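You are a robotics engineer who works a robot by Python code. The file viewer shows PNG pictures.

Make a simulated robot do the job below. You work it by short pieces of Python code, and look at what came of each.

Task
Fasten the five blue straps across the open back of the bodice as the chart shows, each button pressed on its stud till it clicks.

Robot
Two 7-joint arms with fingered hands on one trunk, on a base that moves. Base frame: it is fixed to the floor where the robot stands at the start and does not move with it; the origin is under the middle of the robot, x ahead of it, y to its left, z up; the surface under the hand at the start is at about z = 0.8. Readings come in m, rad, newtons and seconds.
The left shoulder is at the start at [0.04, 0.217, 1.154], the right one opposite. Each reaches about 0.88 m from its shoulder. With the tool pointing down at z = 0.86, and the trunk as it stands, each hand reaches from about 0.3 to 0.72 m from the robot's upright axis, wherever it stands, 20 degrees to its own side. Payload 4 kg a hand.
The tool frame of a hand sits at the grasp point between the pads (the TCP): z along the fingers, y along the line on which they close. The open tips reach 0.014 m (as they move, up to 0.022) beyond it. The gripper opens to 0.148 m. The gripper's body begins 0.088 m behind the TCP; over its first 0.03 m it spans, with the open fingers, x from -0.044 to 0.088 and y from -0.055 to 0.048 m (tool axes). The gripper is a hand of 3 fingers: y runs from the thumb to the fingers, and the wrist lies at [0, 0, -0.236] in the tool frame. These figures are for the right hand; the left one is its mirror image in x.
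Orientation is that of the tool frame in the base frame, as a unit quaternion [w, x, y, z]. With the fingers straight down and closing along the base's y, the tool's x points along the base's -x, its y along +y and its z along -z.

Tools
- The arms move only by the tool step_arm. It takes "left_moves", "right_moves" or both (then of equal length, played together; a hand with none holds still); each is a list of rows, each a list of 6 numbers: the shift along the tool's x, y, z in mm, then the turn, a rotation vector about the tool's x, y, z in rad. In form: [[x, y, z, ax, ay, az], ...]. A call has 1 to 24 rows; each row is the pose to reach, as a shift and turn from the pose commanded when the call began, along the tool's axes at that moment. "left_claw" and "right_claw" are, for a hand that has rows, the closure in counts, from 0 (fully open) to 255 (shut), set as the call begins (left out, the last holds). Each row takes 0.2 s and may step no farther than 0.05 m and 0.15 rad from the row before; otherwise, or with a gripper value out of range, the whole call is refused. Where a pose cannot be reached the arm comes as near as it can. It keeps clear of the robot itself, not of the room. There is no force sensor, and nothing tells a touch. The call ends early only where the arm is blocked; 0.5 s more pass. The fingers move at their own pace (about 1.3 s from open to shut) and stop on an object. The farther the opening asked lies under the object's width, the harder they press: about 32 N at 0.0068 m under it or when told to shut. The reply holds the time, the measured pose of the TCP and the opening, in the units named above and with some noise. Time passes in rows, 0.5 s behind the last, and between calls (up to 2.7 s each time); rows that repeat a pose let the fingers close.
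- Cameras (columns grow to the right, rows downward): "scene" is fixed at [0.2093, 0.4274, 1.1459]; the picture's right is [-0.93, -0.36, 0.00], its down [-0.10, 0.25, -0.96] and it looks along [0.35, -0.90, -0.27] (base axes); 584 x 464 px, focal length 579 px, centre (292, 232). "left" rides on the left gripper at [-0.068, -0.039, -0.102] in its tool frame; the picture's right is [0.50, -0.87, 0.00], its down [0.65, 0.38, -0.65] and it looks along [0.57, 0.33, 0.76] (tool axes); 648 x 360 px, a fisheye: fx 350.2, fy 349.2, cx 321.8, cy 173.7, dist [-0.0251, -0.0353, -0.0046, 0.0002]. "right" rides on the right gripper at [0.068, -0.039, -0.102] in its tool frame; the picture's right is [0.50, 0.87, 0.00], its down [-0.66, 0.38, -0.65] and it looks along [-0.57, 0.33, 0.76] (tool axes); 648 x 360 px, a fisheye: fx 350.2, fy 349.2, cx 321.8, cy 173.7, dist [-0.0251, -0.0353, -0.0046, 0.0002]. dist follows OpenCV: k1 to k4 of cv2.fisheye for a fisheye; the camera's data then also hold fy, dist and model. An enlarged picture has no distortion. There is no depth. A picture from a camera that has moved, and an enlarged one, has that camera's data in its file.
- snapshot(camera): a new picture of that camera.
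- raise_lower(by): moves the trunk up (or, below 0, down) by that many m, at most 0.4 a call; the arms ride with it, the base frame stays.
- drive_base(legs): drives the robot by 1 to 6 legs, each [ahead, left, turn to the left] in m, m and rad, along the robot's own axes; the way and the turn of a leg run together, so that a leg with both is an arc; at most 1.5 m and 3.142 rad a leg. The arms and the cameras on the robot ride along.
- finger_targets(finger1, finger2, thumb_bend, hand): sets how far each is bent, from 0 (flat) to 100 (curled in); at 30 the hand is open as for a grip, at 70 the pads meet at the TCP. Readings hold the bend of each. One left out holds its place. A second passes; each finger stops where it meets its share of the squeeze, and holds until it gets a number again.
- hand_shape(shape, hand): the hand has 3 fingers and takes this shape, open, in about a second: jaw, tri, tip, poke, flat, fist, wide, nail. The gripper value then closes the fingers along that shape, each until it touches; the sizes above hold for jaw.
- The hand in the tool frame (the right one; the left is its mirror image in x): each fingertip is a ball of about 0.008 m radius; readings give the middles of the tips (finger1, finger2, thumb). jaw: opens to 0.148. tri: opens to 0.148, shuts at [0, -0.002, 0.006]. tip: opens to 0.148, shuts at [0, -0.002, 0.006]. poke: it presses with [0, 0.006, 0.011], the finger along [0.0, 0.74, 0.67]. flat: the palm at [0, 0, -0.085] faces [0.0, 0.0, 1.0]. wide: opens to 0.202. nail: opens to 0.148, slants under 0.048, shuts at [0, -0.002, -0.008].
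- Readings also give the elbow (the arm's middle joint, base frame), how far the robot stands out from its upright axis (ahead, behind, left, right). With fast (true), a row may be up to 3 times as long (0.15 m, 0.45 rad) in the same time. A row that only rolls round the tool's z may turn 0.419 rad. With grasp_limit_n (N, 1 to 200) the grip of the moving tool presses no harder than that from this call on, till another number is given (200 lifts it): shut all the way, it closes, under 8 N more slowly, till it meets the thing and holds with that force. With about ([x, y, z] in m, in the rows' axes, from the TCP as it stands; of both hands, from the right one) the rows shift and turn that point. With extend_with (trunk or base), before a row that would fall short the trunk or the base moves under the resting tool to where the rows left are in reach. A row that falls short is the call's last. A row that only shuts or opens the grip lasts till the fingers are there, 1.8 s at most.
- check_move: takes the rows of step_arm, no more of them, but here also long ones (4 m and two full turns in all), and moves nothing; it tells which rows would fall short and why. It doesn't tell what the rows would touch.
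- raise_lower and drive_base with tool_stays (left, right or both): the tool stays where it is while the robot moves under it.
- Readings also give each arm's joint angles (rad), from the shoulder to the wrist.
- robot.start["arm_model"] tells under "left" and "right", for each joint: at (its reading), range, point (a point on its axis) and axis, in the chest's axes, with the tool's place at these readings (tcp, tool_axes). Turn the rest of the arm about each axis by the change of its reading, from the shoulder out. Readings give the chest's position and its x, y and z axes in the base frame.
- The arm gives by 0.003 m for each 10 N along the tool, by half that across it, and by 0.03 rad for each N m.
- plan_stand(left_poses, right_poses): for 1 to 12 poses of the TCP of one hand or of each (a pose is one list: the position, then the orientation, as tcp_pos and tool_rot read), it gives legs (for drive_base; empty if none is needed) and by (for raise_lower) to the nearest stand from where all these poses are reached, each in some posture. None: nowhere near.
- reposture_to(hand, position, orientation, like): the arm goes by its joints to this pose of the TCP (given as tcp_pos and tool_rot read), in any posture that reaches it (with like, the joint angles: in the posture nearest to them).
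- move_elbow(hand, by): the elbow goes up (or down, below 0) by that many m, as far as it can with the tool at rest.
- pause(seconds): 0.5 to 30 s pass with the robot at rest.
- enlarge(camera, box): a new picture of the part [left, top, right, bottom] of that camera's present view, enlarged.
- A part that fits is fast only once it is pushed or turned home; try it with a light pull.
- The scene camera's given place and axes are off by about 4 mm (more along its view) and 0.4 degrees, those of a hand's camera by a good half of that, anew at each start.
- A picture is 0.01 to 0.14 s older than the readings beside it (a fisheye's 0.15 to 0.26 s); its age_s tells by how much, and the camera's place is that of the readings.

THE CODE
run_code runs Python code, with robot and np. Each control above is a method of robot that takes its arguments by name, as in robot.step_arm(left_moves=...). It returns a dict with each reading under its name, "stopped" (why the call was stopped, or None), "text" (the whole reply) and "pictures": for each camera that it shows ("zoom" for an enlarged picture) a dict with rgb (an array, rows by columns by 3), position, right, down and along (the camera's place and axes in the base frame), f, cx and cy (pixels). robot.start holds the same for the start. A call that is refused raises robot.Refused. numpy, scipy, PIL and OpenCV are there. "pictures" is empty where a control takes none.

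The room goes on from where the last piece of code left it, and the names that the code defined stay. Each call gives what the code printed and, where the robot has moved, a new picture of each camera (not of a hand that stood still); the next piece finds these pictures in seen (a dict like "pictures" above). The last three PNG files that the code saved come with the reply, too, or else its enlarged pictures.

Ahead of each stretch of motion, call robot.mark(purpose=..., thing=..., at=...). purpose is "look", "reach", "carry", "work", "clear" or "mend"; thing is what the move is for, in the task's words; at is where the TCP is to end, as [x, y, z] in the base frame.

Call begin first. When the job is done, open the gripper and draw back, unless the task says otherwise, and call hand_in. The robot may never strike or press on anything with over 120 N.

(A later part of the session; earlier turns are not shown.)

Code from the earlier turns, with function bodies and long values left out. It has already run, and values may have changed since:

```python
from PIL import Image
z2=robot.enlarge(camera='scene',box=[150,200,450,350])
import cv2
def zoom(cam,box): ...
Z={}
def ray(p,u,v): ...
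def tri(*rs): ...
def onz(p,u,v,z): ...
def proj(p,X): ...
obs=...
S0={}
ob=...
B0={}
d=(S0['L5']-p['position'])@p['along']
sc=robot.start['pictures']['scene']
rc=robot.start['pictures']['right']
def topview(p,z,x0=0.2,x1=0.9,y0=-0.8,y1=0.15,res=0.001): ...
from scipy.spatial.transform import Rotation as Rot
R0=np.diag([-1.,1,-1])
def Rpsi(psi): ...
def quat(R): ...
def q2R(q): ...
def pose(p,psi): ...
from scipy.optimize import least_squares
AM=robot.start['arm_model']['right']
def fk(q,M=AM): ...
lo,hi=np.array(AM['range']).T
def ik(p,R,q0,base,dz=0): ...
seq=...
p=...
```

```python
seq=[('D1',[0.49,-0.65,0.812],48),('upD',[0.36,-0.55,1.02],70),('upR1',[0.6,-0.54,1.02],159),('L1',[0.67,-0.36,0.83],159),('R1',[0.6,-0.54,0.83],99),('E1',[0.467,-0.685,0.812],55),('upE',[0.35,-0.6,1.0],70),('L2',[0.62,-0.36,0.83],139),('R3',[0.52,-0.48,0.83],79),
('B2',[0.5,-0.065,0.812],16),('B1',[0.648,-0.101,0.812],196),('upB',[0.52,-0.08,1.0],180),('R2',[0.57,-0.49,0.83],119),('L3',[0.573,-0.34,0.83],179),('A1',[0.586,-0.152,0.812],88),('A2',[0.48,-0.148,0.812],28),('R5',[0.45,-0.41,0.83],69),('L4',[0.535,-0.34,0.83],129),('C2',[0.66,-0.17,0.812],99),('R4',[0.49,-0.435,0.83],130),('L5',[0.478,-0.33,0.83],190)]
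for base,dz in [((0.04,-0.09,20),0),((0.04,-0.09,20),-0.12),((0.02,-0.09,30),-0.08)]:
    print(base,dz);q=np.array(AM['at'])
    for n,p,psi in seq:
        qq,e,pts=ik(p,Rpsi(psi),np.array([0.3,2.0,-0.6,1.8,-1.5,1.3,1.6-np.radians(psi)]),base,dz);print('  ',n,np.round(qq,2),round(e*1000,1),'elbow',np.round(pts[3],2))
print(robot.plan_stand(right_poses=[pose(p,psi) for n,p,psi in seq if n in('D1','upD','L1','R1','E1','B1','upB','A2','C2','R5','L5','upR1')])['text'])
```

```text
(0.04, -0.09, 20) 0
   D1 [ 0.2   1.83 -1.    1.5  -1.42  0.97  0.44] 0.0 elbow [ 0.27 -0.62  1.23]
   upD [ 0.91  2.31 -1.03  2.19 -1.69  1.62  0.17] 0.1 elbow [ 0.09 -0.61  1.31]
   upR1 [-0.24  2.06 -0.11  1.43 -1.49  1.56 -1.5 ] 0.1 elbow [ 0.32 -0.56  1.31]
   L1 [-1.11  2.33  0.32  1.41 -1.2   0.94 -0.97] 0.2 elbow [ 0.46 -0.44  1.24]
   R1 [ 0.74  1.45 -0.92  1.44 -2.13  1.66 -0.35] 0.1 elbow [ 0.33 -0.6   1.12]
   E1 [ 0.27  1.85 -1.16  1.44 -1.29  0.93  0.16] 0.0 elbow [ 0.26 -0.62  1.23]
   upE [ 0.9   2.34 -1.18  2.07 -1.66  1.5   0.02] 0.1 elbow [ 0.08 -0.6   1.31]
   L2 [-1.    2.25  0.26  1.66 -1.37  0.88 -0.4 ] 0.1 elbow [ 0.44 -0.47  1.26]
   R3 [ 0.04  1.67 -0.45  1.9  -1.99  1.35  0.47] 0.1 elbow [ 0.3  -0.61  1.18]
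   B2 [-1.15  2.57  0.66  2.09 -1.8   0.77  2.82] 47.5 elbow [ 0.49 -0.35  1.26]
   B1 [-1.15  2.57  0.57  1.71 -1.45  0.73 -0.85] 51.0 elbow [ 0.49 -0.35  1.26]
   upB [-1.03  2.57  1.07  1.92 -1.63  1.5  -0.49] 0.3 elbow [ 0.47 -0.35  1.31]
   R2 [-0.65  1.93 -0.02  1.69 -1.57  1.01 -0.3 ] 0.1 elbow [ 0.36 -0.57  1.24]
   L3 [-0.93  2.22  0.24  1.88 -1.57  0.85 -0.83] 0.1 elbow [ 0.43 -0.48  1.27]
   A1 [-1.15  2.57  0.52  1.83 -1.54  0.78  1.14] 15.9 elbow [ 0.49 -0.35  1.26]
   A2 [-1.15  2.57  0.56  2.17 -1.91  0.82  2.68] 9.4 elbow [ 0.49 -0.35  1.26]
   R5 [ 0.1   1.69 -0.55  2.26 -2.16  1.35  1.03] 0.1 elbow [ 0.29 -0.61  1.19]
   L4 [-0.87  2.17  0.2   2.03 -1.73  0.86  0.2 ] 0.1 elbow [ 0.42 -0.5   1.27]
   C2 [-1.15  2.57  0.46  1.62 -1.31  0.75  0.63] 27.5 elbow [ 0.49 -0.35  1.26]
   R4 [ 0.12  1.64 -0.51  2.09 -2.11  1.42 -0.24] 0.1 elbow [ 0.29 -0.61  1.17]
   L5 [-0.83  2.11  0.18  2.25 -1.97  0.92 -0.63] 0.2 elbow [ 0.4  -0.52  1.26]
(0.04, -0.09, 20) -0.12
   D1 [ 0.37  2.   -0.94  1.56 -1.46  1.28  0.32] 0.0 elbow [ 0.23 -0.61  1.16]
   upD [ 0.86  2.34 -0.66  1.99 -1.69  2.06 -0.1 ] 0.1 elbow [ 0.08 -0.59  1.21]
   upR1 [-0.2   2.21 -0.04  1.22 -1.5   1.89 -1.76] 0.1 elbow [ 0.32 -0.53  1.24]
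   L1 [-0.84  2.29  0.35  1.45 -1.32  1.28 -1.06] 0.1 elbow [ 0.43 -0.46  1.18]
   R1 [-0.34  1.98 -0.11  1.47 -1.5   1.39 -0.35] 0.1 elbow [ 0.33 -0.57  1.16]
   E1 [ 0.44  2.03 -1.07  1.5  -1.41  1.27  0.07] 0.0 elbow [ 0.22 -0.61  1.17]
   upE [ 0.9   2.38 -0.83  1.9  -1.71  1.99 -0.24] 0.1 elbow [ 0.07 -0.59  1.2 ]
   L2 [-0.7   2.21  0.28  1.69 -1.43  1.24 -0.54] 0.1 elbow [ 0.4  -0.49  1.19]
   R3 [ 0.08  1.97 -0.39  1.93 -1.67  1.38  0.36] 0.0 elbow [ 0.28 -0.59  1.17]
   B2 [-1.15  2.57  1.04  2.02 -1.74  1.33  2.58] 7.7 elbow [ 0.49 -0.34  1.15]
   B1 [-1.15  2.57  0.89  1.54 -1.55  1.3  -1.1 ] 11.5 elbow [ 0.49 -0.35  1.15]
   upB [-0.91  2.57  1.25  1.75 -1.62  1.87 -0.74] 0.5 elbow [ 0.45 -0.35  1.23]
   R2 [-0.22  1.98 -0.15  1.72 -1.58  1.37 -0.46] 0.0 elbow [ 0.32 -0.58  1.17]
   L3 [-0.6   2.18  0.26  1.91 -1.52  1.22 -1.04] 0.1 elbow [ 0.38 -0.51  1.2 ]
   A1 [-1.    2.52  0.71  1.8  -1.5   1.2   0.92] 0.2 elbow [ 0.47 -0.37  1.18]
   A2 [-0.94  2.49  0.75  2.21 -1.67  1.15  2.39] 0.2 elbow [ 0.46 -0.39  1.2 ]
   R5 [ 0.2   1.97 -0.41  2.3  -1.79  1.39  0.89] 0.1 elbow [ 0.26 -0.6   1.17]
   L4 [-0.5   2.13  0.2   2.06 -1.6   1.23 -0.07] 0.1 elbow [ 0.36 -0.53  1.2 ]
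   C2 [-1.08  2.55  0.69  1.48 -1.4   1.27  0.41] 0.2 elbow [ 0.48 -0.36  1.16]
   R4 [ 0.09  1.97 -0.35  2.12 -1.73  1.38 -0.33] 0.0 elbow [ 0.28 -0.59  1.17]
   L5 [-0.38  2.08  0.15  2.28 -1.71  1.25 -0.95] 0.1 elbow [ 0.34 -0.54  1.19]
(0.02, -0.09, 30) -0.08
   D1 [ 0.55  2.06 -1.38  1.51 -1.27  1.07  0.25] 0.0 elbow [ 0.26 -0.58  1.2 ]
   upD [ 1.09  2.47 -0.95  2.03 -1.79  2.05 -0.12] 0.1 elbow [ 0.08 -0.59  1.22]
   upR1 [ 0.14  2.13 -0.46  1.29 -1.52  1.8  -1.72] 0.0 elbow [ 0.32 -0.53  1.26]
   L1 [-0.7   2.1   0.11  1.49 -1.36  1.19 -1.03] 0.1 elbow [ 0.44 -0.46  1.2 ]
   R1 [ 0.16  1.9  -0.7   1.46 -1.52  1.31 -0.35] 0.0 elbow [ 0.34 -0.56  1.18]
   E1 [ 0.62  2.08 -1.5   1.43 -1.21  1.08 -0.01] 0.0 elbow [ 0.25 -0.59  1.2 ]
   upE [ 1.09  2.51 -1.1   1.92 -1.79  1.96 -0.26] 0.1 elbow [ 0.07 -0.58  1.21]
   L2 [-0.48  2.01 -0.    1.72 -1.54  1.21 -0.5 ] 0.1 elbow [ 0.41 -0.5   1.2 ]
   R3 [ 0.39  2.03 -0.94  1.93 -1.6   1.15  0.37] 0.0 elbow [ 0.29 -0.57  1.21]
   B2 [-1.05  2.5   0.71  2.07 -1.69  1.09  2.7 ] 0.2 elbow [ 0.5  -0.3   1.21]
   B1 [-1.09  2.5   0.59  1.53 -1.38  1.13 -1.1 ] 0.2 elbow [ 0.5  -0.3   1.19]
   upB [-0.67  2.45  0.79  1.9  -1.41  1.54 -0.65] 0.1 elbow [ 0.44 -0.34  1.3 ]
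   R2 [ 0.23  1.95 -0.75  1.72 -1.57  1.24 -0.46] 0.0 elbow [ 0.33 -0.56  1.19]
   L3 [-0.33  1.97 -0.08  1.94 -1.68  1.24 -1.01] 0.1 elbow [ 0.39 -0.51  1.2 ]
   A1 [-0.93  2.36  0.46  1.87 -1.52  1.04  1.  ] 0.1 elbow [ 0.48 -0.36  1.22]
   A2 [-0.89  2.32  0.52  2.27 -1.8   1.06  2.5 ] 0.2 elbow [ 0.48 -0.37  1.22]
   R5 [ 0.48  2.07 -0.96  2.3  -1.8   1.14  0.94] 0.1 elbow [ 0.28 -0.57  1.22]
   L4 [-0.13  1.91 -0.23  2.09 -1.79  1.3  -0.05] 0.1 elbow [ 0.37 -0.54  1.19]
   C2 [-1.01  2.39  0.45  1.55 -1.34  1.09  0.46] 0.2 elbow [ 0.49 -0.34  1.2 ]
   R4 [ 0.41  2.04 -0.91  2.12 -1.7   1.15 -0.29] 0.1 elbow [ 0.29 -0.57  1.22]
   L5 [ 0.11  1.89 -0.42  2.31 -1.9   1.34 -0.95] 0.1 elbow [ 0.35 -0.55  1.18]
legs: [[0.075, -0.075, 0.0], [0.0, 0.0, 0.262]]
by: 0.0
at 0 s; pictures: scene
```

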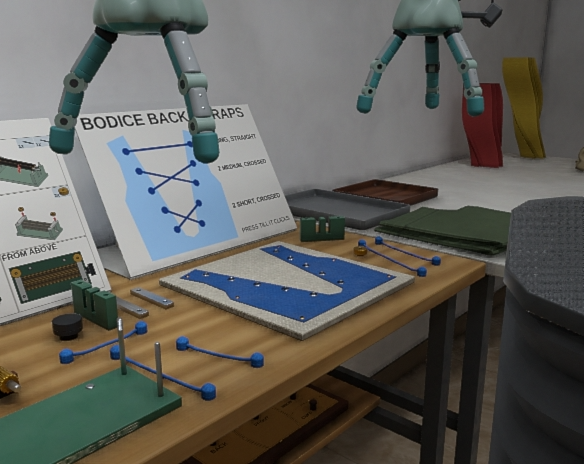

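```python
robot.mark(purpose='reach',thing='long blue strap',at=[0.54,-0.29,1.02])
r=robot.drive_base(legs=[[0.036,-0.091,0.45]])
print(r['text'])
P1=r['pictures']; R1r=r
r=robot.raise_lower(by=-0.08)
print(r['text'])
last=r
```

```text
time_s: 1.8
left_tcp_pos: [0.5338, 0.1257, 1.0839]
left_tool_rot: [0.0, -0.22, 0.975, 0.0]
left_opening: 0.148
left_shape: jaw
left_bend: [30.0, 30.0, 30.0]
left_fingertips: [[-0.0706, 0.0412, 0.0063], [0.0707, 0.0409, 0.0059], [0.0001, -0.0819, 0.0052]]
left_joint angles: [1.981, 0.099, -1.696, 1.264, -1.808, 1.976, -1.072]
left_elbow: [0.2971, 0.2833, 1.294]
right_tcp_pos: [0.5391, -0.2922, 1.0986]
right_tool_rot: [0.0, -0.22, 0.976, 0.002]
right_opening: 0.1481
right_shape: jaw
right_bend: [30.0, 30.0, 30.0]
right_fingertips: [[0.0709, 0.0409, 0.0069], [-0.0715, 0.0409, 0.0062], [0.0, -0.0828, 0.0063]]
right_joint angles: [-0.068, 2.244, 0.154, 2.035, -1.405, 1.592, 1.562]
right_elbow: [0.3471, -0.4908, 1.3824]
trunk travel left (down, up): [-0.325, 0.181]
robot x, y, heading: [0.0564, -0.0781, 0.445]
stands out: [0.615, 0.276, 0.29, 0.581]
chest position: [0.0589, -0.0776, 1.1535]
chest axes: [[0.9032, 0.4292, -0.0033], [-0.4292, 0.9032, 0.0011], [0.0035, 0.0004, 1.0]]
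time_s: 3.4
left_tcp_pos: [0.534, 0.1239, 1.0054]
left_tool_rot: [-0.001, -0.22, 0.975, 0.001]
left_opening: 0.148
left_shape: jaw
left_bend: [30.0, 30.0, 30.0]
left_fingertips: [[-0.0706, 0.0412, 0.0063], [0.0707, 0.0409, 0.0059], [0.0001, -0.0819, 0.0052]]
left_joint angles: [1.984, 0.096, -1.7, 1.258, -1.805, 1.977, -1.075]
left_elbow: [0.2973, 0.2809, 1.2198]
right_tcp_pos: [0.5397, -0.2929, 1.0198]
right_tool_rot: [-0.001, -0.22, 0.976, 0.002]
right_opening: 0.1481
right_shape: jaw
right_bend: [30.0, 30.0, 30.0]
right_fingertips: [[0.0709, 0.0409, 0.0069], [-0.0715, 0.0409, 0.0062], [0.0, -0.0828, 0.0063]]
right_joint angles: [-0.068, 2.244, 0.154, 2.032, -1.403, 1.595, 1.559]
right_elbow: [0.3437, -0.4951, 1.3039]
trunk travel left (down, up): [-0.245, 0.261]
robot x, y, heading: [0.0564, -0.0781, 0.445]
stands out: [0.616, 0.276, 0.288, 0.582]
chest position: [0.059, -0.081, 1.0741]
chest axes: [[0.9034, 0.4288, -0.0039], [-0.4288, 0.9034, 0.0019], [0.0043, 0.0, 1.0]]
at 3 s; pictures: scene, right, left
```

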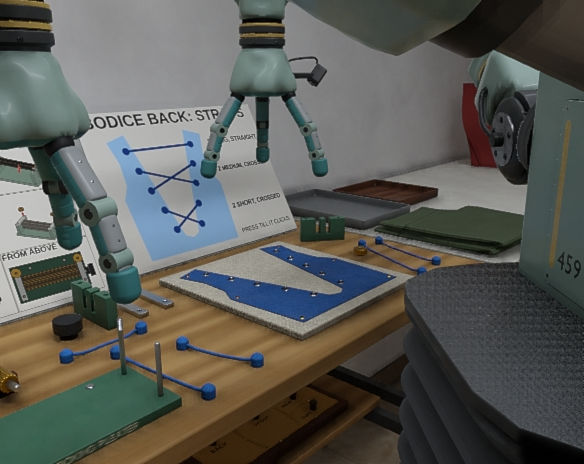

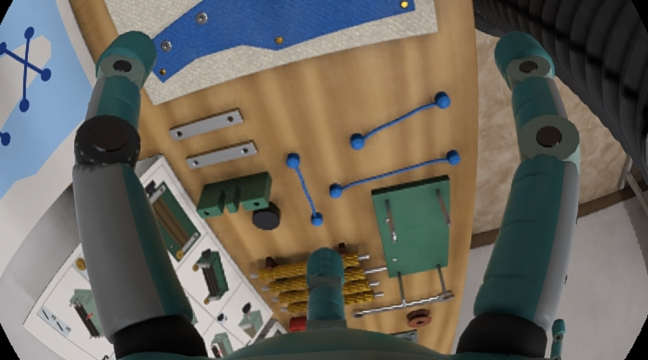

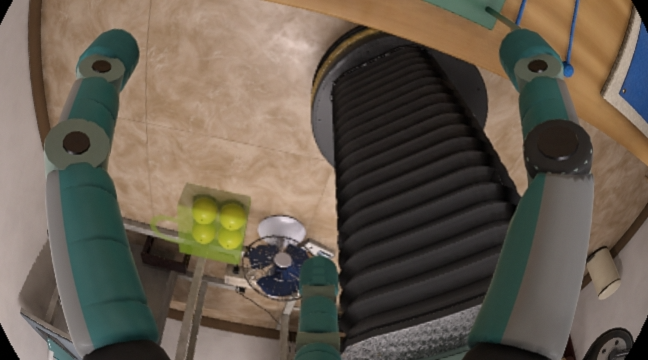

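```python
from scipy.spatial import ConvexHull
from scipy import ndimage as ndi
def revolve(prof,n=36):
    a=np.linspace(0,2*np.pi,n,endpoint=False)
    return np.array([[r*np.cos(t),r*np.sin(t),z] for r,z in prof for t in a])*1e-3
BTN=revolve([(8,0),(8,11.8),(7.2,13.2),(5.5,15),(3.6,16.2)])
DISC=revolve([(6,0),(6,1.1)])
def projN(p,X):
    d=np.asarray(X)-p['position']
    c=np.stack([d@p['right'],d@p['down'],d@p['along']],-1)
    return np.stack([p['cx']+p['f']*c[...,0]/c[...,2],p['cy']+p['f']*c[...,1]/c[...,2]],-1)
def bluescore(im):
    f=im.astype(float)+2
    return (f[...,2]-f[...,0])/(f[...,2]+f[...,0])
def contour_pts(mask):
    cs,_=cv2.findContours(mask.astype('u1'),cv2.RETR_LIST,cv2.CHAIN_APPROX_NONE)
    pts=np.concatenate([c[:,0,:] for c in cs if len(c)>20]).astype(float)+0.5
    h,w=mask.shape
    return pts[(pts[:,0]>2)&(pts[:,1]>2)&(pts[:,0]<w-2)&(pts[:,1]<h-2)]
def sdist(poly_pts,pts):
    H=ConvexHull(poly_pts).equations
    return (pts@H[:,:2].T+H[:,2]).max(1)
def fit_sil(p,model,X0,pts,scale=False,Rm=np.eye(3),band=0.35,off=0.5):
    X0=np.array(X0,float);v=X0-p['position'];dist=np.linalg.norm(v);v/=dist
    e1=np.cross(v,p['down']);e1/=np.linalg.norm(e1);e2=np.cross(v,e1)
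    M=model@Rm.T
    sz=np.ptp(projN(p,X0+M),axis=0).mean()/2
    def X(a): return X0+(a[0]*e1+a[1]*e2+(a[2]*v*10 if scale else 0))*1e-3
    a=np.zeros(3 if scale else 2)
    for b,fs in ((band,0.12),(0.15,0.04),(0.07,0.015)):
        d=sdist(projN(p,X(a)+M),pts)+off;sel=pts[np.abs(d)<b*sz+2]
        s=least_squares(lambda a:sdist(projN(p,X(a)+M),sel)+off,a,loss='cauchy',f_scale=max(fs*sz,0.7),diff_step=None,x_scale=1.0,method='trf',jac='3-point');a=s.x
    d=sdist(projN(p,X(a)+M),pts)+off
    inl=np.abs(d)<max(0.04*sz,1.5)
    return X(a),inl.sum()/(2*np.pi*sz),sz
def draw(p,model,X,Rm=np.eye(3),im=None,crop=True,col=(255,0,0)):
    im=p['rgb'].copy() if im is None else im
    uv=projN(p,X+model@Rm.T);h=ConvexHull(uv)
    cv2.polylines(im,[np.round((uv[h.vertices]-.5)*16).astype('i4')],True,col,1,cv2.LINE_AA,4)
    if not crop: return im
    c=(uv.max(0)+uv.min(0))/2;s=np.ptp(uv,axis=0).max()*0.9
    A=np.array([[80/s,0,80-c[0]*80/s],[0,80/s,80-c[1]*80/s]])
    return cv2.warpAffine(im,A,(160,160),flags=cv2.INTER_AREA)
def sheet(ims,name,cols=6):
    while len(ims)%cols: ims=ims+[np.zeros_like(ims[0])]
    Image.fromarray(np.vstack([np.hstack(ims[i:i+cols]) for i in range(0,len(ims),cols)])).save(name)
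def blob_near(mask,uv,rad):
    # centre of the thickest blob near uv
    dt=cv2.distanceTransform(mask.astype('u1'),cv2.DIST_L2,5)
    yy,xx=np.mgrid[:mask.shape[0],:mask.shape[1]]
    dt=dt*(np.hypot(xx-uv[0],yy-uv[1])<rad)
    i=np.unravel_index(dt.argmax(),dt.shape);return np.array([i[1]+.5,i[0]+.5])
def meas_btn(p,Xg,uv=None,scale=False,search=0.02):
    m=cv2.GaussianBlur(bluescore(p['rgb']),(0,0),0.8)>0.2
    c=np.array(Xg)+[0,0,0.0075];dist=np.linalg.norm(c-p['position'])
    if uv is None: uv=blob_near(m,projN(p,c),search*p['f']/dist)
    o,d=ray(p,*uv);X0=o+d*dist-[0,0,0.0075]
    return fit_sil(p,BTN,X0,contour_pts(m),scale)
def meas_stud(p,Xg,uv=None,scale=False):
    s=cv2.GaussianBlur(bluescore(p['rgb']),(0,0),0.8);m=s<0.27
    c=np.array(Xg)+[0,0,0.0005];dist=np.linalg.norm(c-p['position'])
    if uv is None: uv=projN(p,c)
    o,d=ray(p,*uv);X0=o+d*dist-[0,0,0.0005]
    return fit_sil(p,DISC,X0,contour_pts(m),scale,band=0.6)
OBS=[]  # (cam, station, name, direction in camera axes, sigma rad)
STN={}
def addobs(cam,st,name,p,X,sig):
    Rc=np.array([p['right'],p['down'],p['along']]).T
    STN.setdefault((cam,st),(np.array(p['position']),Rc))
    d=np.linalg.solve(Rc,X-p['position']);OBS.append((cam,st,name,d/np.linalg.norm(d),sig))
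ims=[]
for k,(s,rr) in obs.items():
    for cam,p,uv in (('scene',Z[s[0]],s[1:]),('right',Z['r1'],rr)):
        X,q,sz=meas_stud(p,S0[k],uv);addobs(cam,0,k,p,X,0.0005 if cam=='right' else 0.0003);ims.append(draw(p,DISC,X));print(k,cam,round(q,2),end='; ')
ob['D2']=(('c',447,329),None);ob['E2']=(('c',530,265),None)
for k,(s,rr) in ob.items():
    for cam,t in (('scene',s),('right',rr)):
        if t is None: continue
        p=Z[t[0]];X,q,sz=meas_btn(p,B0[k]-[0,0,0.008],t[1:]);addobs(cam,0,k,p,X,0.0008 if cam=='right' else 0.0004);ims.append(draw(p,BTN,X));print(k,cam,round(q,2),end='; ')
Z['r5']=zoom('right',[330,70,480,220]);Z['r6']=zoom('right',[270,130,380,240]);Z['r7']=zoom('right',[145,0,225,80])
sheet(ims,'fit.png',8)
Image.fromarray(Z['r5']['rgb']).save('a.png');Image.fromarray(Z['r7']['rgb']).save('b.png')
```

```text
L1 scene 0.8; L1 right 0.87; L2 scene 0.83; L2 right 0.85; L3 scene 0.86; L3 right 0.85; L4 scene 0.84; L4 right 0.85; L5 scene 0.84; L5 right 0.86; R1 scene 0.86; R1 right 0.84; R2 scene 0.85; R2 right 0.84; R3 scene 0.83; R3 right 0.84; R4 scene 0.85; R4 right 0.86; R5 scene 0.85; R5 right 0.86; A1 scene 0.58; A1 right 0.54; A2 scene 0.59; A2 right 0.51; B1 scene 0.38; B1 right 0.55; B2 scene 0.6; B2 right 0.51; C1 scene 0.58; C1 right 0.6; C2 scene 0.55; C2 right 0.58; D1 scene 0.49; D1 right 0.38; E1 scene 0.53; E1 right 0.39; D2 scene 0.48; E2 scene 0.49;
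at 3 s; pictures: fit.png, a.png, b.png
```

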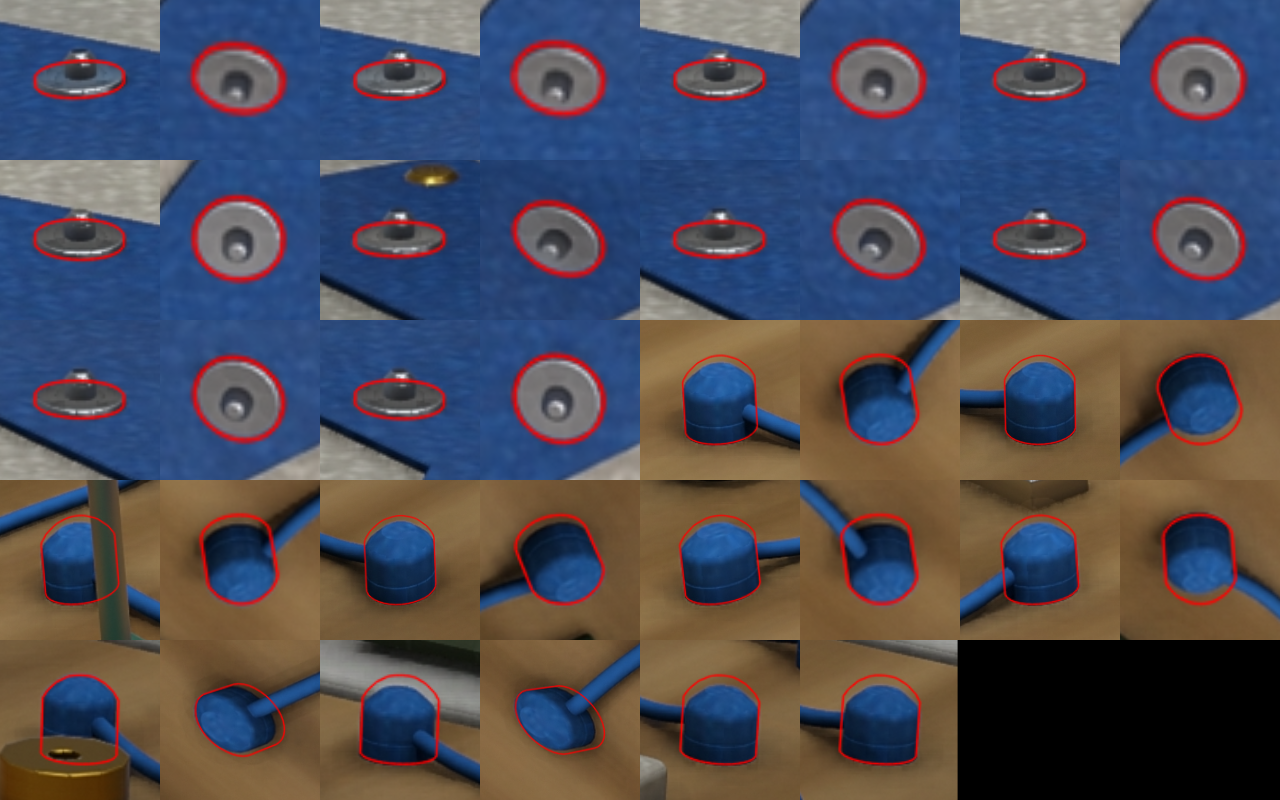

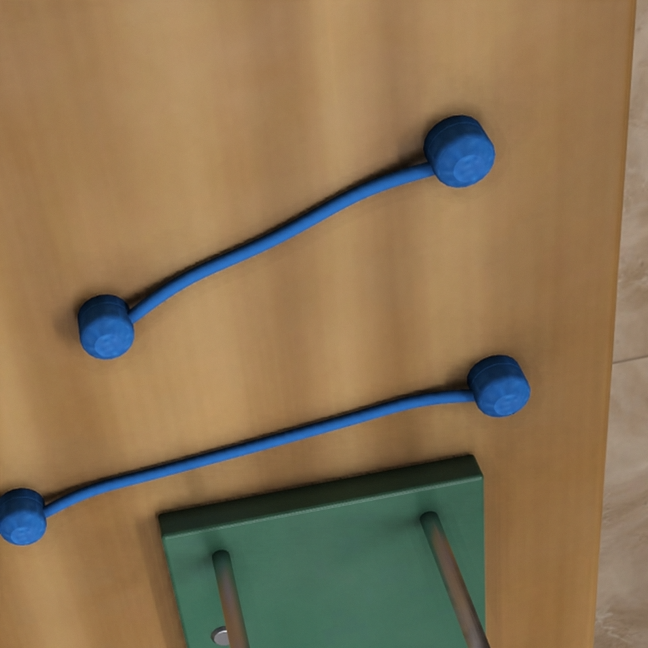

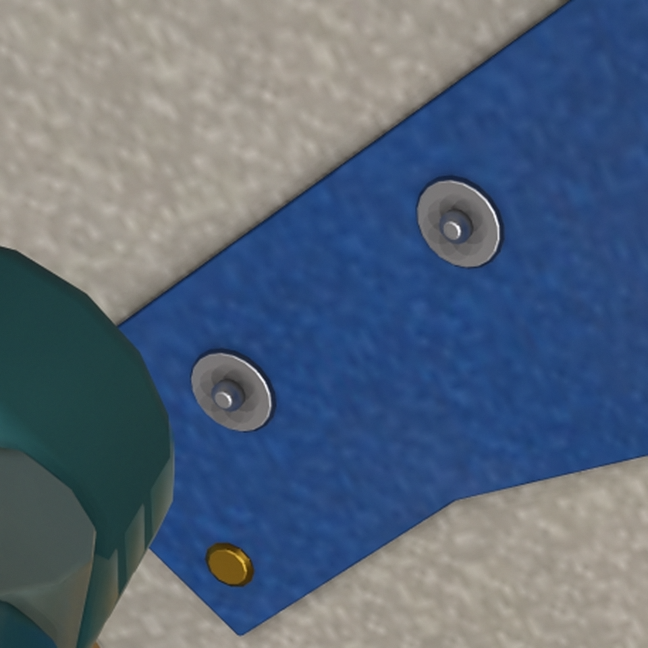

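```python
p=Z['f'];m=cv2.GaussianBlur(bluescore(p['rgb']),(0,0),0.8)>0.2;pts=contour_pts(m)
X0,_,_=meas_btn(p,B0['A2']-[0,0,0.008],(288,205))
v=X0-p['position'];v/=np.linalg.norm(v);e1=np.cross(v,p['down']);e1/=np.linalg.norm(e1);e2=np.cross(v,e1)
def mk(a): return revolve([(a[0],0),(a[0],a[1]),(a[2],a[3]),(a[4],a[5])])
sel=pts[(np.abs(sdist(projN(p,X0+BTN),pts))<25)]
s=least_squares(lambda a:sdist(projN(p,X0+(a[6]*e1+a[7]*e2)*1e-3+mk(a)),sel)+0.5,[8,10.5,6,13,3.5,14.5,0,0],loss='cauchy',f_scale=1.5)
print(s.x)
Image.fromarray(draw(p,mk(s.x),X0+(s.x[6]*e1+s.x[7]*e2)*1e-3,crop=False)).save('a.png')
```

```text
[ 7.968  10.339   7.3085 11.5596  3.9426 14.5176 -0.015  -0.0176]
at 3 s; pictures: a.png
```

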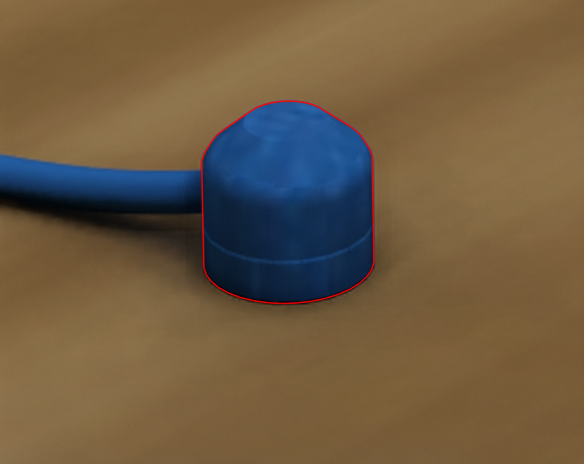

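```python
BTN=revolve([(8,0),(8,10.4),(7.3,11.6),(3.95,14.55)])
OBS=[o for o in OBS if o[2][0] in 'LR']
ims=[]
for k,(s,rr) in ob.items():
    for cam,t in (('scene',s),('right',rr)):
        if t is None: continue
        p=Z[t[0]];X,q,sz=meas_btn(p,B0[k]-[0,0,0.008],t[1:]);addobs(cam,0,k,p,X,0.0007 if cam=='right' else 0.0004);ims.append(draw(p,BTN,X))
for k,z,uv in [('A1','r5',(106,327)),('A2','r5',(459,151)),('B2','r5',(499,386)),('B1','r6',None),('C1','r6',None),('C2','r6',None)]:
    p=Z[z];X,q,sz=meas_btn(p,B0[k]-[0,0,0.008],uv);addobs('right',2,k,p,X,0.0006);ims.append(draw(p,BTN,X))
for k,uv in [('L1',(232,391)),('L2',(459,223))]:
    p=Z['r7'];X,q,sz=meas_stud(p,S0[k],uv);addobs('right',2,k,p,X,0.0005);ims.append(draw(p,DISC,X))
sheet(ims,'fit.png',8)
PT={**{k:v.copy() for k,v in S0.items()},**{k:v-[0,0,0.008] for k,v in B0.items()}}
CAL={'scene':np.zeros(6),'right':np.zeros(6)}; ZZ=np.array([0.815,0.8]); STD={}
def campose(cam,pos,Rc,extra=np.zeros(6),cal=None):
    c=(CAL if cal is None else cal)[cam]+extra
    return pos+Rc@c[:3],Rc@Rot.from_rotvec(c[3:]).as_matrix()
def BA(verbose=True,stsig=(0.0003,0.0012)):
    global ZZ
    names=sorted({o[2] for o in OBS});sts=sorted({(o[0],o[1]) for o in OBS if o[0]!='scene'})
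    x0=np.r_[CAL['scene'],CAL['right'],ZZ,np.concatenate([PT[n][:2] for n in names]),np.concatenate([STD.get(s,np.zeros(6)) for s in sts])]
    ni={n:i for i,n in enumerate(names)};si={s:i for i,s in enumerate(sts)};o0=14+2*len(names)
    def un(x):
        P={n:np.r_[x[14+2*i:16+2*i],x[12] if n[0] in 'LR' else x[13]] for n,i in ni.items()}
        return {'scene':x[:6],'right':x[6:12]},P
    def f(x):
        cal,P=un(x);out=[];cp={}
        for key,(pos,Rc) in STN.items():
            if key[0]=='scene': cp[key]=campose(key[0],pos,Rc,cal=cal)
            elif key in si: cp[key]=campose(key[0],pos,Rc,x[o0+6*si[key]:o0+6*si[key]+6],cal)
        for cam,st,n,d,sig in OBS:
            o,Rc=cp[(cam,st)];v=Rc.T@(P[n]-o);v/=np.linalg.norm(v);out.append((v-d)/sig)
        out.append(x[:3]/np.array([0.003,0.003,0.008]));out.append(x[3:6]/0.006)
        out.append(x[6:9]/0.002);out.append(x[9:12]/0.004)
        out.append((x[o0:].reshape(-1,6)/np.array([stsig[0]]*3+[stsig[1]]*3)).ravel())
        return np.concatenate(out)
    s=least_squares(f,x0,x_scale=1e-3,loss='soft_l1',f_scale=2.0)
    cal,P=un(s.x);CAL.update(cal);PT.update(P);ZZ=s.x[12:14].copy()
    for k,i in si.items(): STD[k]=s.x[o0+6*i:o0+6*i+6]
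    sd=np.sqrt(np.diag(np.linalg.inv(s.jac.T@s.jac)))
    res=np.linalg.norm(f(s.x)[:3*len(OBS)].reshape(-1,3),axis=1)
    if verbose:
        print('scene',CAL['scene']*1e3,'\nright',CAL['right']*1e3,'sd',sd[6:12]*1e3,'\nz',ZZ,sd[12:14]*1e3,'rms',np.sqrt((res**2).mean()))
        print('worst',[(OBS[i][:3],round(res[i],1)) for i in np.argsort(-res)[:5]])
        if verbose>1:
            for n in names: print(n,PT[n],sd[14+2*ni[n]:16+2*ni[n]]*1e3)
            for k in sts: print(k,STD[k]*1e3)
BA(2)
for k in 'ABCDE': print(k,np.linalg.norm(PT[k+'1']-PT[k+'2']))
for a,b in [('L1','R1'),('L2','R3'),('L3','R2'),('L4','R5'),('L5','R4')]: print(a,b,np.linalg.norm(PT[a]-PT[b]))
```

```text
scene [-4.4559  5.0066  6.8596 -6.9432 -3.8178 -0.7618] 
right [ 0.342   1.1396 -1.4567  1.0383  1.4365  0.2779] sd [1.8694 1.8648 1.8959 2.1055 2.5796 2.5644] 
z [0.8109 0.7972] [2.4333 2.4763] rms 0.5677341964150251
worst [(('scene', 0, 'A1'), np.float64(1.2)), (('right', 0, 'B1'), np.float64(1.1)), (('scene', 0, 'L1'), np.float64(1.0)), (('right', 0, 'A2'), np.float64(1.0)), (('right', 2, 'A1'), np.float64(1.0))]
A1 [ 0.5896 -0.1453  0.7972] [2.0347 1.7167]
A2 [ 0.4838 -0.1406  0.7972] [1.7177 1.6095]
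B1 [ 0.6517 -0.0949  0.7972] [2.2587 1.8005]
B2 [ 0.5032 -0.0583  0.7972] [1.7689 1.6337]
C1 [ 0.7024 -0.0645  0.7972] [2.4636 1.8958]
C2 [ 0.6662 -0.1638  0.7972] [2.3287 1.8373]
D1 [ 0.4897 -0.6476  0.7972] [2.4072 3.0066]
D2 [ 0.3531 -0.5272  0.7972] [1.9766 2.9662]
E1 [ 0.4641 -0.6818  0.7972] [2.4203 3.1435]
E2 [ 0.3388 -0.5952  0.7972] [2.1005 3.278 ]
L1 [ 0.6777 -0.3599  0.8109] [2.499  2.1879]
L2 [ 0.6296 -0.3561  0.8109] [2.3001 2.1089]
L3 [ 0.5813 -0.3514  0.8109] [2.1603 2.0307]
L4 [ 0.5325 -0.3485  0.8109] [2.008  1.9677]
L5 [ 0.4844 -0.3437  0.8109] [1.8718 1.9101]
R1 [ 0.6203 -0.519   0.8109] [2.517  2.5849]
R2 [ 0.5807 -0.4909  0.8109] [2.3449 2.438 ]
R3 [ 0.5407 -0.4637  0.8109] [2.1845 2.3025]
R4 [ 0.5014 -0.4346  0.8109] [2.0351 2.1714]
R5 [ 0.4614 -0.4074  0.8109] [1.8991 2.0564]
('right', 0) [-0.0703 -0.0182  0.0057  0.3783 -0.4668  0.0039]
('right', 2) [ 0.0782  0.0429 -0.0365 -0.283   0.6037  0.0211]
A 0.10587106317164936
B 0.15301591266657757
C 0.10573716297351378
D 0.18210547741856306
E 0.15232388585908233
L1 R1 0.1691843135934538
L2 R3 0.13964804239689937
L3 R2 0.1395621860215732
L4 R5 0.09233936113725713
L5 R4 0.09248587661552808
at 3 s; pictures: fit.png
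```

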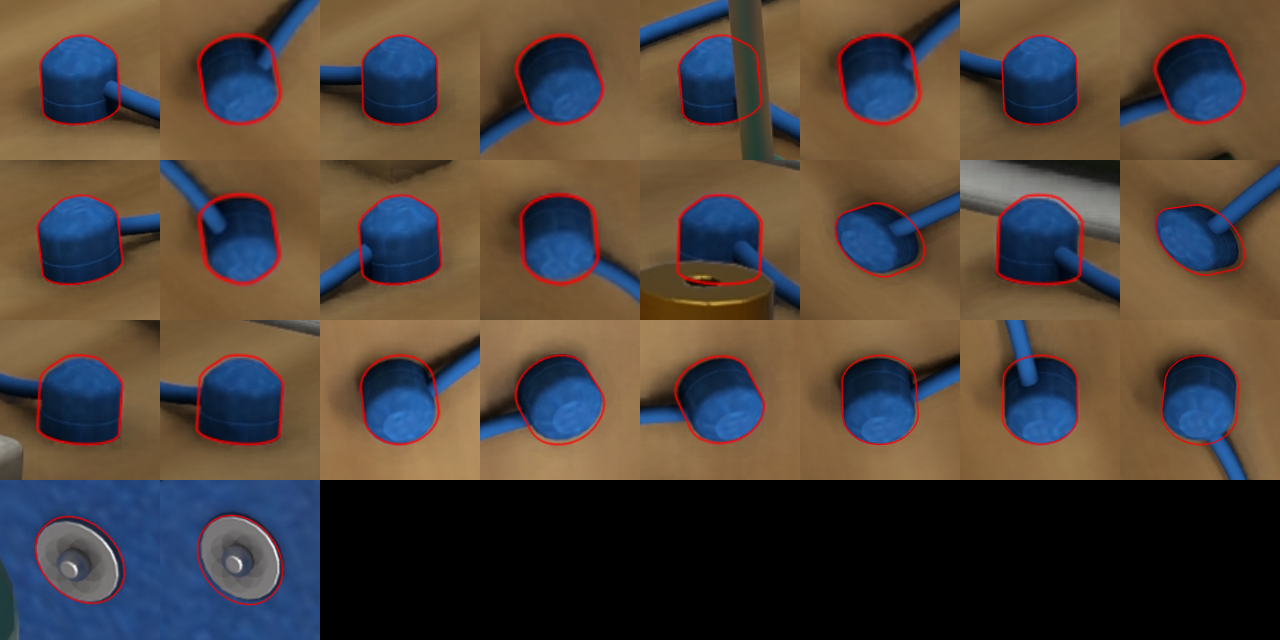

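```python
def calp(p,cam,st=None):
    Rc=np.array([p['right'],p['down'],p['along']]).T
    o,R=campose(cam,np.array(p['position']),Rc,STD.get((cam,st),np.zeros(6)))
    q=dict(p);q.update(position=o,right=R[:,0],down=R[:,1],along=R[:,2]);return q
pz=calp(z2['pictures']['zoom'],'scene');p3=calp(Z['r3'],'right',0)
for n,uv in [('blk BL',(292,167)),('blk BR',(378,163)),('nut base',(409,190))]: print(n,onz(pz,*uv,ZZ[1]))
print('r3 base corners',onz(p3,192,322,ZZ[1]),onz(p3,155,323,ZZ[1]))
print('top corner',tri(ray(pz,380,121),ray(p3,104,351)),tri(ray(pz,380,121),ray(p3,77,355)))
print('board corners',[onz(pz,*uv,ZZ[0]-0.0015) for uv in [(17,243),(298,345),(516,236),(245,168)]])
Z['hand']=zoom('scene',[180,30,350,190])
Z['blk']=zoom('scene',[290,205,400,275])
```

```text
blk BL [ 0.618  -0.6378  0.7972]
blk BR [ 0.5381 -0.6852  0.7972]
nut base [ 0.4829 -0.6067  0.7972]
r3 base corners [ 0.5365 -0.6842  0.7972] [ 0.5454 -0.6987  0.7972]
top corner (array([ 0.5379, -0.6878,  0.8428]), array([0.1, 0.1])) (array([ 0.543 , -0.6976,  0.8416]), array([2.7, 2.7]))
board corners [array([ 0.738 , -0.3125,  0.8094]), array([ 0.4542, -0.2183,  0.8094]), array([ 0.3566, -0.481 ,  0.8094]), array([ 0.6467, -0.5794,  0.8094])]
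at 3 s; pictures: 027_zoom.png, 028_zoom.png
```

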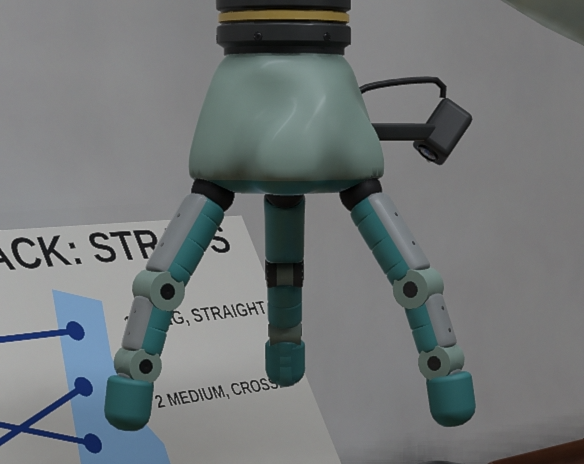

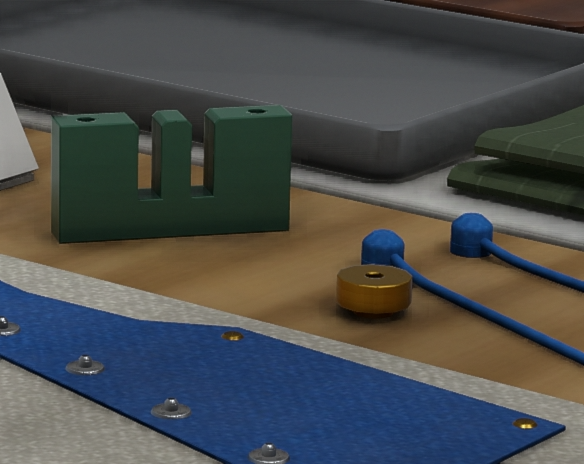

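```python
from scipy.interpolate import CubicSpline, PchipInterpolator
def cur(r=None):
    r=last if r is None else r
    return np.array(r['right_tcp_pos']),q2R(r['right_tool_rot'])
def yaw(R): 
    M=R@R0.T;return np.degrees(np.arctan2(M[1,0],M[0,0]))
def rows_from(poses,ref):
    p0,Rr=ref
    return [[float(a) for a in np.r_[Rr.T@(p-p0)*1e3,Rot.from_matrix(Rr.T@R).as_rotvec()]] for p,R in poses]
PSI=[25.5]
def plan(wps,psi1=None,n=None,v=0.16,w=35,ref=None,psis=None):
    """smooth path from the present pose through wps; yaw blends to psi1"""
    p0,Rr=cur() if ref is None else ref
    y0=yaw(Rr);y0+=360*np.round((PSI[0]-y0)/360)
    psi1=PSI[0] if psi1 is None else psi1
    W=np.vstack([p0]+[np.array(a,float) for a in wps]);s=np.r_[0,np.cumsum(np.linalg.norm(np.diff(W,axis=0),axis=1)+1e-9)]
    sp=PchipInterpolator(s,W,axis=0)
    if n is None: n=int(min(24,max(2,np.ceil(max(s[-1]/v,abs(psi1-y0)/w)/0.2)+1)))
    t=np.arange(1,n+1)/n;u=0.35*t+0.65*(0.5-0.5*np.cos(np.pi*t))
    tilt=Rot.from_matrix(Rr@Rpsi(y0).T).as_rotvec()
    yy=(lambda a:y0+(psi1-y0)*a) if psis is None else (lambda a:float(PchipInterpolator(s,[y0]+list(psis))(a*s[-1])))
    return [(sp(a*s[-1]),Rot.from_rotvec(tilt*(1-a)).as_matrix()@Rpsi(yy(a))) for a in u],psi1
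def brief(r):
    p,R=cur(r)
    print('t',r['time_s'],'tcp',p,'yaw %.1f'%yaw(R),'z-axis',R[:,2],'open',r['right_opening'],'stopped',r['stopped'])
    print('  tips',r['right_fingertips'],'q',r['right_joint angles'],'elbow',r['right_elbow'],'trunk',r['trunk travel left (down, up)'])
NST=[2]
def run(rows,claw=None,**kw):
    global last
    if claw is not None: kw['right_claw']=int(claw)
    r=robot.step_arm(right_moves=rows,**kw);last=r;NST[0]+=1;brief(r);return r
def go(wps,psi=None,claw=None,check=False,n=None,v=0.16,w=35,psis=None,**kw):
    poses,psi1=plan(wps,psi,n,v,w,psis=psis);rows=rows_from(poses,cur())
    if check: print(len(rows),robot.check_move(right_moves=rows)['text']);return
    r=run(rows,claw,**kw);PSI[0]=psi1;return r
def claw_for(op): return int(round(255*(1-op/0.148)))
tgt=PT['D2']+[0,0,0.05]
go([[0.40,-0.47,0.91],tgt],-11.4,check=True)
```

```text
12 every row is in reach
right fingertips at the last pose, as now bent (base frame): [[0.291, -0.473, 0.842], [0.43, -0.501, 0.842], [0.336, -0.608, 0.842]]
at 3 s; pictures: scene
```

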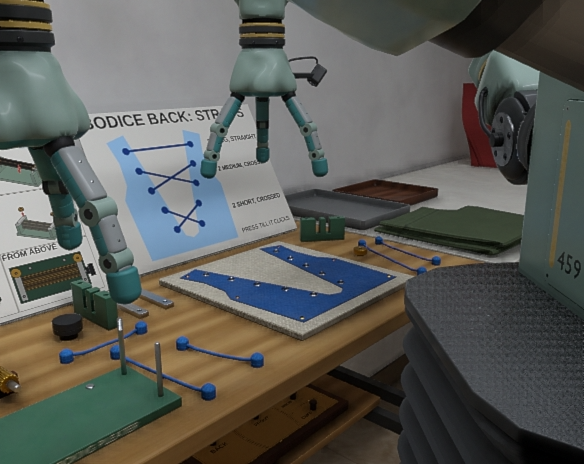

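```python
robot.mark(purpose='reach',thing='button of the long strap',at=list(PT['D2']+[0,0,0.017]))
r=go([[0.40,-0.47,0.91],tgt],-11.4,claw=claw_for(0.034))
def zat(cam,X,size=None,p=None):
    p=(last['pictures'].get(cam) or seen[cam]) if p is None else p
    u,v=proj(calp(p,cam),X);H,W=p['rgb'].shape[:2]
    w,h=(size or (98,78)) if cam=='scene' else (size or (100,100))
    l=int(np.clip(u-w/2,0,W-w));t=int(np.clip(v-h/2,0,H-h))
    return zoom(cam,[l,t,l+w,t+h])
```

```text
t 6.4 tcp [ 0.3524 -0.5277  0.8467] yaw -11.5 z-axis [ 0.0016 -0.0042 -1.    ] open 0.0349 stopped None
  tips [[0.0212, 0.0135, 0.006], [-0.0214, 0.0119, 0.005], [0.0003, -0.0254, 0.006]] q [0.934, 2.412, -1.461, 2.351, -1.784, 1.185, 1.822] elbow [0.1171, -0.5861, 1.2251] trunk [-0.245, 0.261]
at 6 s; pictures: scene, right
```

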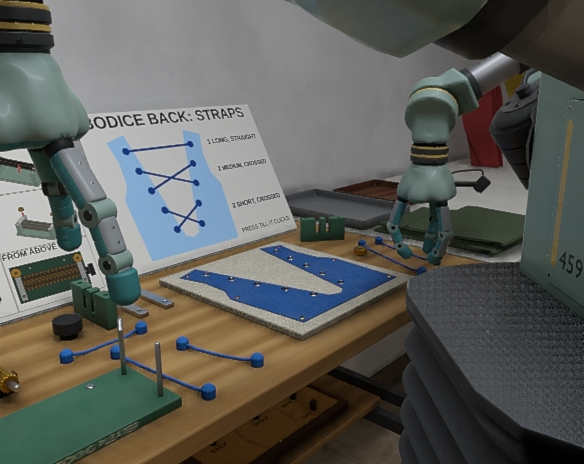

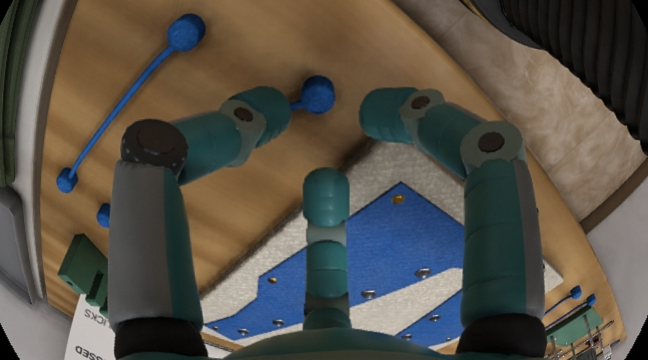

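```python
def observe(names,cam='right',size=(70,70),sig=0.0006,minq=0.45,add=True,search=0.012):
    ims=[];st=NST[0] if cam=='right' else 0
    for k in names:
        stud=k[0] in 'LR';Xc=PT[k]+[0,0,0 if stud else 0.007]
        p0=last['pictures'].get(cam) or seen[cam];u,v=proj(calp(p0,cam),Xc);H,W=p0['rgb'].shape[:2]
        if not(8<u<W-8 and 8<v<H-8): print(k,'out of view');continue
        dist=np.linalg.norm(Xc-p0['position']);sz=int(max(size[0],350*(0.03 if stud else 0.04)/dist))
        p=zat(cam,Xc,(sz,sz) if cam=='right' else None);pc=calp(p,cam,st)
        try:
            X,q,s=meas_stud(pc,PT[k]) if stud else meas_btn(pc,PT[k],search=search)
        except Exception as e: print(k,'fail',e);continue
        ims.append(draw(pc,DISC if stud else BTN,X));print(k,'q %.2f'%q,'shift',(X-PT[k])*1e3)
        if q>minq and add:
            Rn=np.array([p['right'],p['down'],p['along']]).T;Rc=np.array([pc['right'],pc['down'],pc['along']]).T
            STN.setdefault((cam,st),(np.array(p['position']),Rn))
            d=np.linalg.solve(Rc,X-pc['position']);OBS.append((cam,st,k,d/np.linalg.norm(d),np.hypot(sig,0.00008/dist)))
    return ims
ims=observe(['D2','E2','E1','R5','R4','R3','R2','L5','L4','A2','B2'])
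sheet(ims,'fit.png')
Z['hand']=zoom('scene',[375,160,495,280])
Z['tips']=zoom('right',[220,50,440,270])
Image.fromarray(Z['hand']['rgb']).save('a.png');Image.fromarray(Z['tips']['rgb']).save('b.png')
```

```text
D2 q 0.88 shift [-1.0635 -1.4434 -0.7982]
E2 q 0.80 shift [-1.2754 -1.307  -0.1607]
E1 q 0.78 shift [-1.0959 -1.7893  0.1449]
R5 q 0.80 shift [-0.2198 -1.068  -1.4003]
R4 q 0.73 shift [-0.2239 -1.1337 -1.3163]
R3 q 0.12 shift [-0.2417 -0.9229 -1.0423]
R2 q 0.74 shift [-0.2621 -1.2862 -1.1347]
L5 q 0.07 shift [ 0.3431 -0.7588 -0.6241]
L4 q 0.78 shift [-0.1089 -0.9247 -1.5523]
A2 q 0.64 shift [-0.1489 -0.7311 -2.3643]
B2 q 0.67 shift [ 0.0094 -0.6052 -2.1177]
at 6 s; pictures: fit.png, a.png, b.png
```

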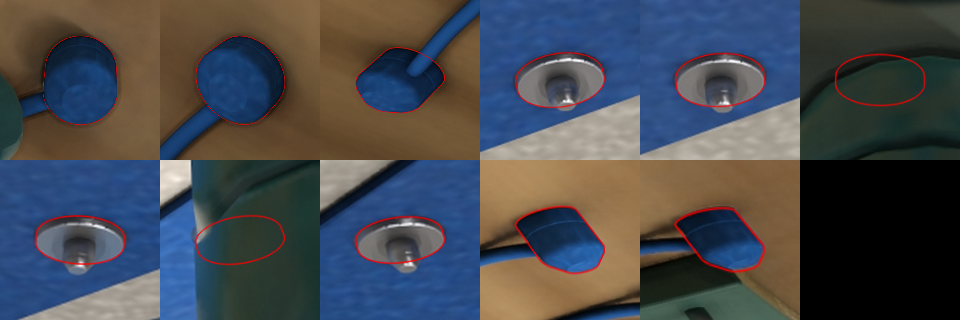

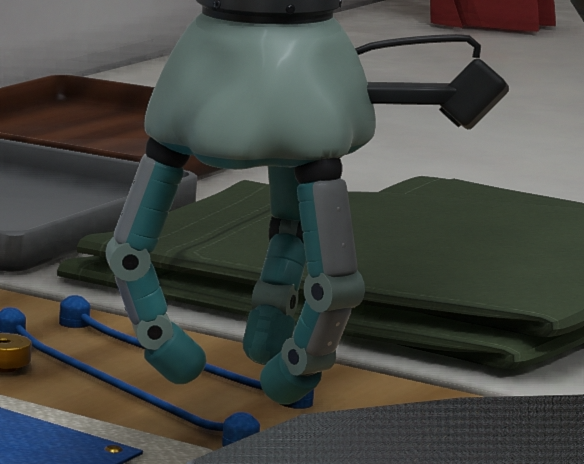

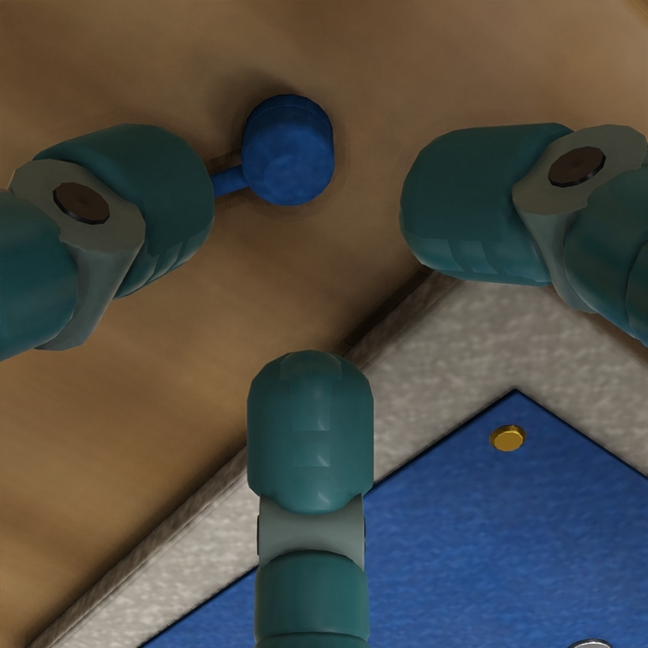

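```python
BA(2)
def cam_in_tool():
    p=last['pictures']['right'];pc=calp(p,'right');t,R=cur()
    return R.T@(pc['position']-t),R.T@np.array([pc['right'],pc['down'],pc['along']]).T
print(cam_in_tool())
p=last['pictures']['right'];t,R=cur();print(R.T@(p['position']-t),R.T@np.array([p['right'],p['down'],p['along']]).T)
pc=calp(Z['tips'],'right');im=pc['rgb'].copy()
for tip in last['right_fingertips']:
    X=t+R@np.array(tip);uv=projN(pc,X);rr=0.008*pc['f']/((X-pc['position'])@pc['along'])
    cv2.circle(im,(int(uv[0]),int(uv[1])),int(rr),(255,0,0),1)
Image.fromarray(im).save('b.png')
```

```text
scene [-4.3589  5.513   5.5041 -6.7873 -1.8998 -0.2853] 
right [ 0.8906  0.2687 -2.6881  1.3392  1.7242  2.3857] sd [1.228  1.6892 1.9782 1.6332 2.051  2.0859] 
z [0.8103 0.7966] [2.2297 2.246 ] rms 0.5756271576972629
worst [(('scene', 0, 'A1'), np.float64(1.2)), (('scene', 0, 'L1'), np.float64(1.2)), (('right', 2, 'A2'), np.float64(1.1)), (('right', 0, 'E1'), np.float64(1.1)), (('right', 2, 'A1'), np.float64(1.0))]
A1 [ 0.5885 -0.1457  0.7966] [1.4315 1.5149]
A2 [ 0.4825 -0.1408  0.7966] [1.2955 1.3258]
B1 [ 0.6508 -0.0954  0.7966] [1.5393 1.6529]
B2 [ 0.5021 -0.0583  0.7966] [1.3415 1.3892]
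C1 [ 0.7016 -0.065   0.7966] [1.6426 1.7689]
C2 [ 0.6652 -0.1645  0.7966] [1.5589 1.6622]
D1 [ 0.4875 -0.6488  0.7966] [1.9316 1.72  ]
D2 [ 0.3507 -0.528   0.7966] [1.5476 1.3341]
E1 [ 0.462  -0.6835  0.7966] [1.9917 1.8111]
E2 [ 0.3363 -0.5961  0.7966] [1.6474 1.4797]
L1 [ 0.6764 -0.361   0.8103] [1.6707 1.7039]
L2 [ 0.6282 -0.3571  0.8103] [1.5793 1.6121]
L3 [ 0.5798 -0.3522  0.8103] [1.5377 1.5516]
L4 [ 0.531  -0.3492  0.8103] [1.47   1.4566]
L5 [ 0.4828 -0.3443  0.8103] [1.4154 1.3889]
R1 [ 0.6185 -0.5202  0.8103] [1.817  1.7366]
R2 [ 0.5788 -0.4919  0.8103] [1.7287 1.6396]
R3 [ 0.5389 -0.4647  0.8103] [1.6337 1.5589]
R4 [ 0.4996 -0.4354  0.8103] [1.5492 1.4553]
R5 [ 0.4596 -0.4081  0.8103] [1.4674 1.37  ]
('right', 0) [-0.139  -0.1014 -0.2332  1.1685 -1.4773 -0.3124]
('right', 2) [ 0.0492 -0.0209  0.0884 -0.0705  0.2181  0.0069]
('right', 3) [ 0.1077  0.1298  0.0805 -0.9227  1.3742  0.5205]
Traceback (most recent call last):
  File "code17", line 6, in <module>
    print(cam_in_tool())
          ~~~~~~~~~~~^^
  File "code17", line 4, in cam_in_tool
    p=last['pictures']['right'];pc=calp(p,'right');t,R=cur()
      ~~~~~~~~~~~~~~~~^^^^^^^^^
KeyError: 'right'
at 6 s; pictures: none, as the robot has not moved
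```

```python
SNAP={}
def snap(cam):
    key=(cam,NST[0])
    if key not in SNAP: SNAP[key]=robot.snapshot(camera=cam)['pictures'][cam]
    return SNAP[key]
def zat(cam,X,size=None):
    p=snap(cam)
    u,v=proj(calp(p,cam),X);H,W=p['rgb'].shape[:2]
    w,h=(size or (98,78)) if cam=='scene' else (size or (100,100))
    l=int(np.clip(u-w/2,0,W-w));t=int(np.clip(v-h/2,0,H-h))
    return zoom(cam,[l,t,l+w,t+h])
def observe(names,cam='right',size=(70,70),sig=0.0006,minq=0.45,add=True,search=0.012):
    ims=[];st=NST[0] if cam=='right' else 0
    for k in names:
        stud=k[0] in 'LR';Xc=PT[k]+[0,0,0 if stud else 0.007]
        p0=snap(cam);u,v=proj(calp(p0,cam),Xc);H,W=p0['rgb'].shape[:2]
        if (Xc-p0['position'])@p0['along']<0.03 or not(8<u<W-8 and 8<v<H-8): continue
        dist=np.linalg.norm(Xc-p0['position']);sz=int(max(size[0],350*(0.03 if stud else 0.04)/dist))
        p=zat(cam,Xc,(sz,sz) if cam=='right' else None);pc=calp(p,cam,st)
        try:
            X,q,s=meas_stud(pc,PT[k]) if stud else meas_btn(pc,PT[k],search=search)
        except Exception as e: print(k,'fail');continue
        if q>minq: ims.append(draw(pc,DISC if stud else BTN,X));print(k,'q %.2f'%q,'shift',np.round((X-PT[k])*1e3,2))
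        if q>minq and add:
            Rn=np.array([p['right'],p['down'],p['along']]).T;Rc=np.array([pc['right'],pc['down'],pc['along']]).T
            STN.setdefault((cam,st),(np.array(p['position']),Rn))
            d=np.linalg.solve(Rc,X-pc['position']);OBS.append((cam,st,k,d/np.linalg.norm(d),np.hypot(sig,0.00008/dist)))
    return ims
p=snap('right');t,R=cur();print(R.T@(p['position']-t),R.T@np.array([p['right'],p['down'],p['along']]).T)
ii=np.arange(400)+.5;ph=np.arccos(1-2*ii/400);th=np.pi*(1+5**.5)*ii
BALL=0.008*np.c_[np.cos(th)*np.sin(ph),np.sin(th)*np.sin(ph),np.cos(ph)]
def tips_overlay(p,cam,name):
    t,R=cur();pc=calp(p,cam,NST[0]);im=pc['rgb'].copy()
    for tip in last['right_fingertips']: im=draw(pc,BALL,t+R@np.array(tip),im=im,crop=False)
    Image.fromarray(im).save(name)
tips_overlay(Z['tips'],'right','b.png')
Z['hand']=zat('scene',t,(80,64));tips_overlay(Z['hand'],'scene','a.png')
```

```text
[ 0.0683 -0.039  -0.1012] [[ 0.5025 -0.6543 -0.5652]
 [ 0.8646  0.3805  0.3283]
 [ 0.0002 -0.6536  0.7568]]
at 6 s; pictures: b.png, a.png
```

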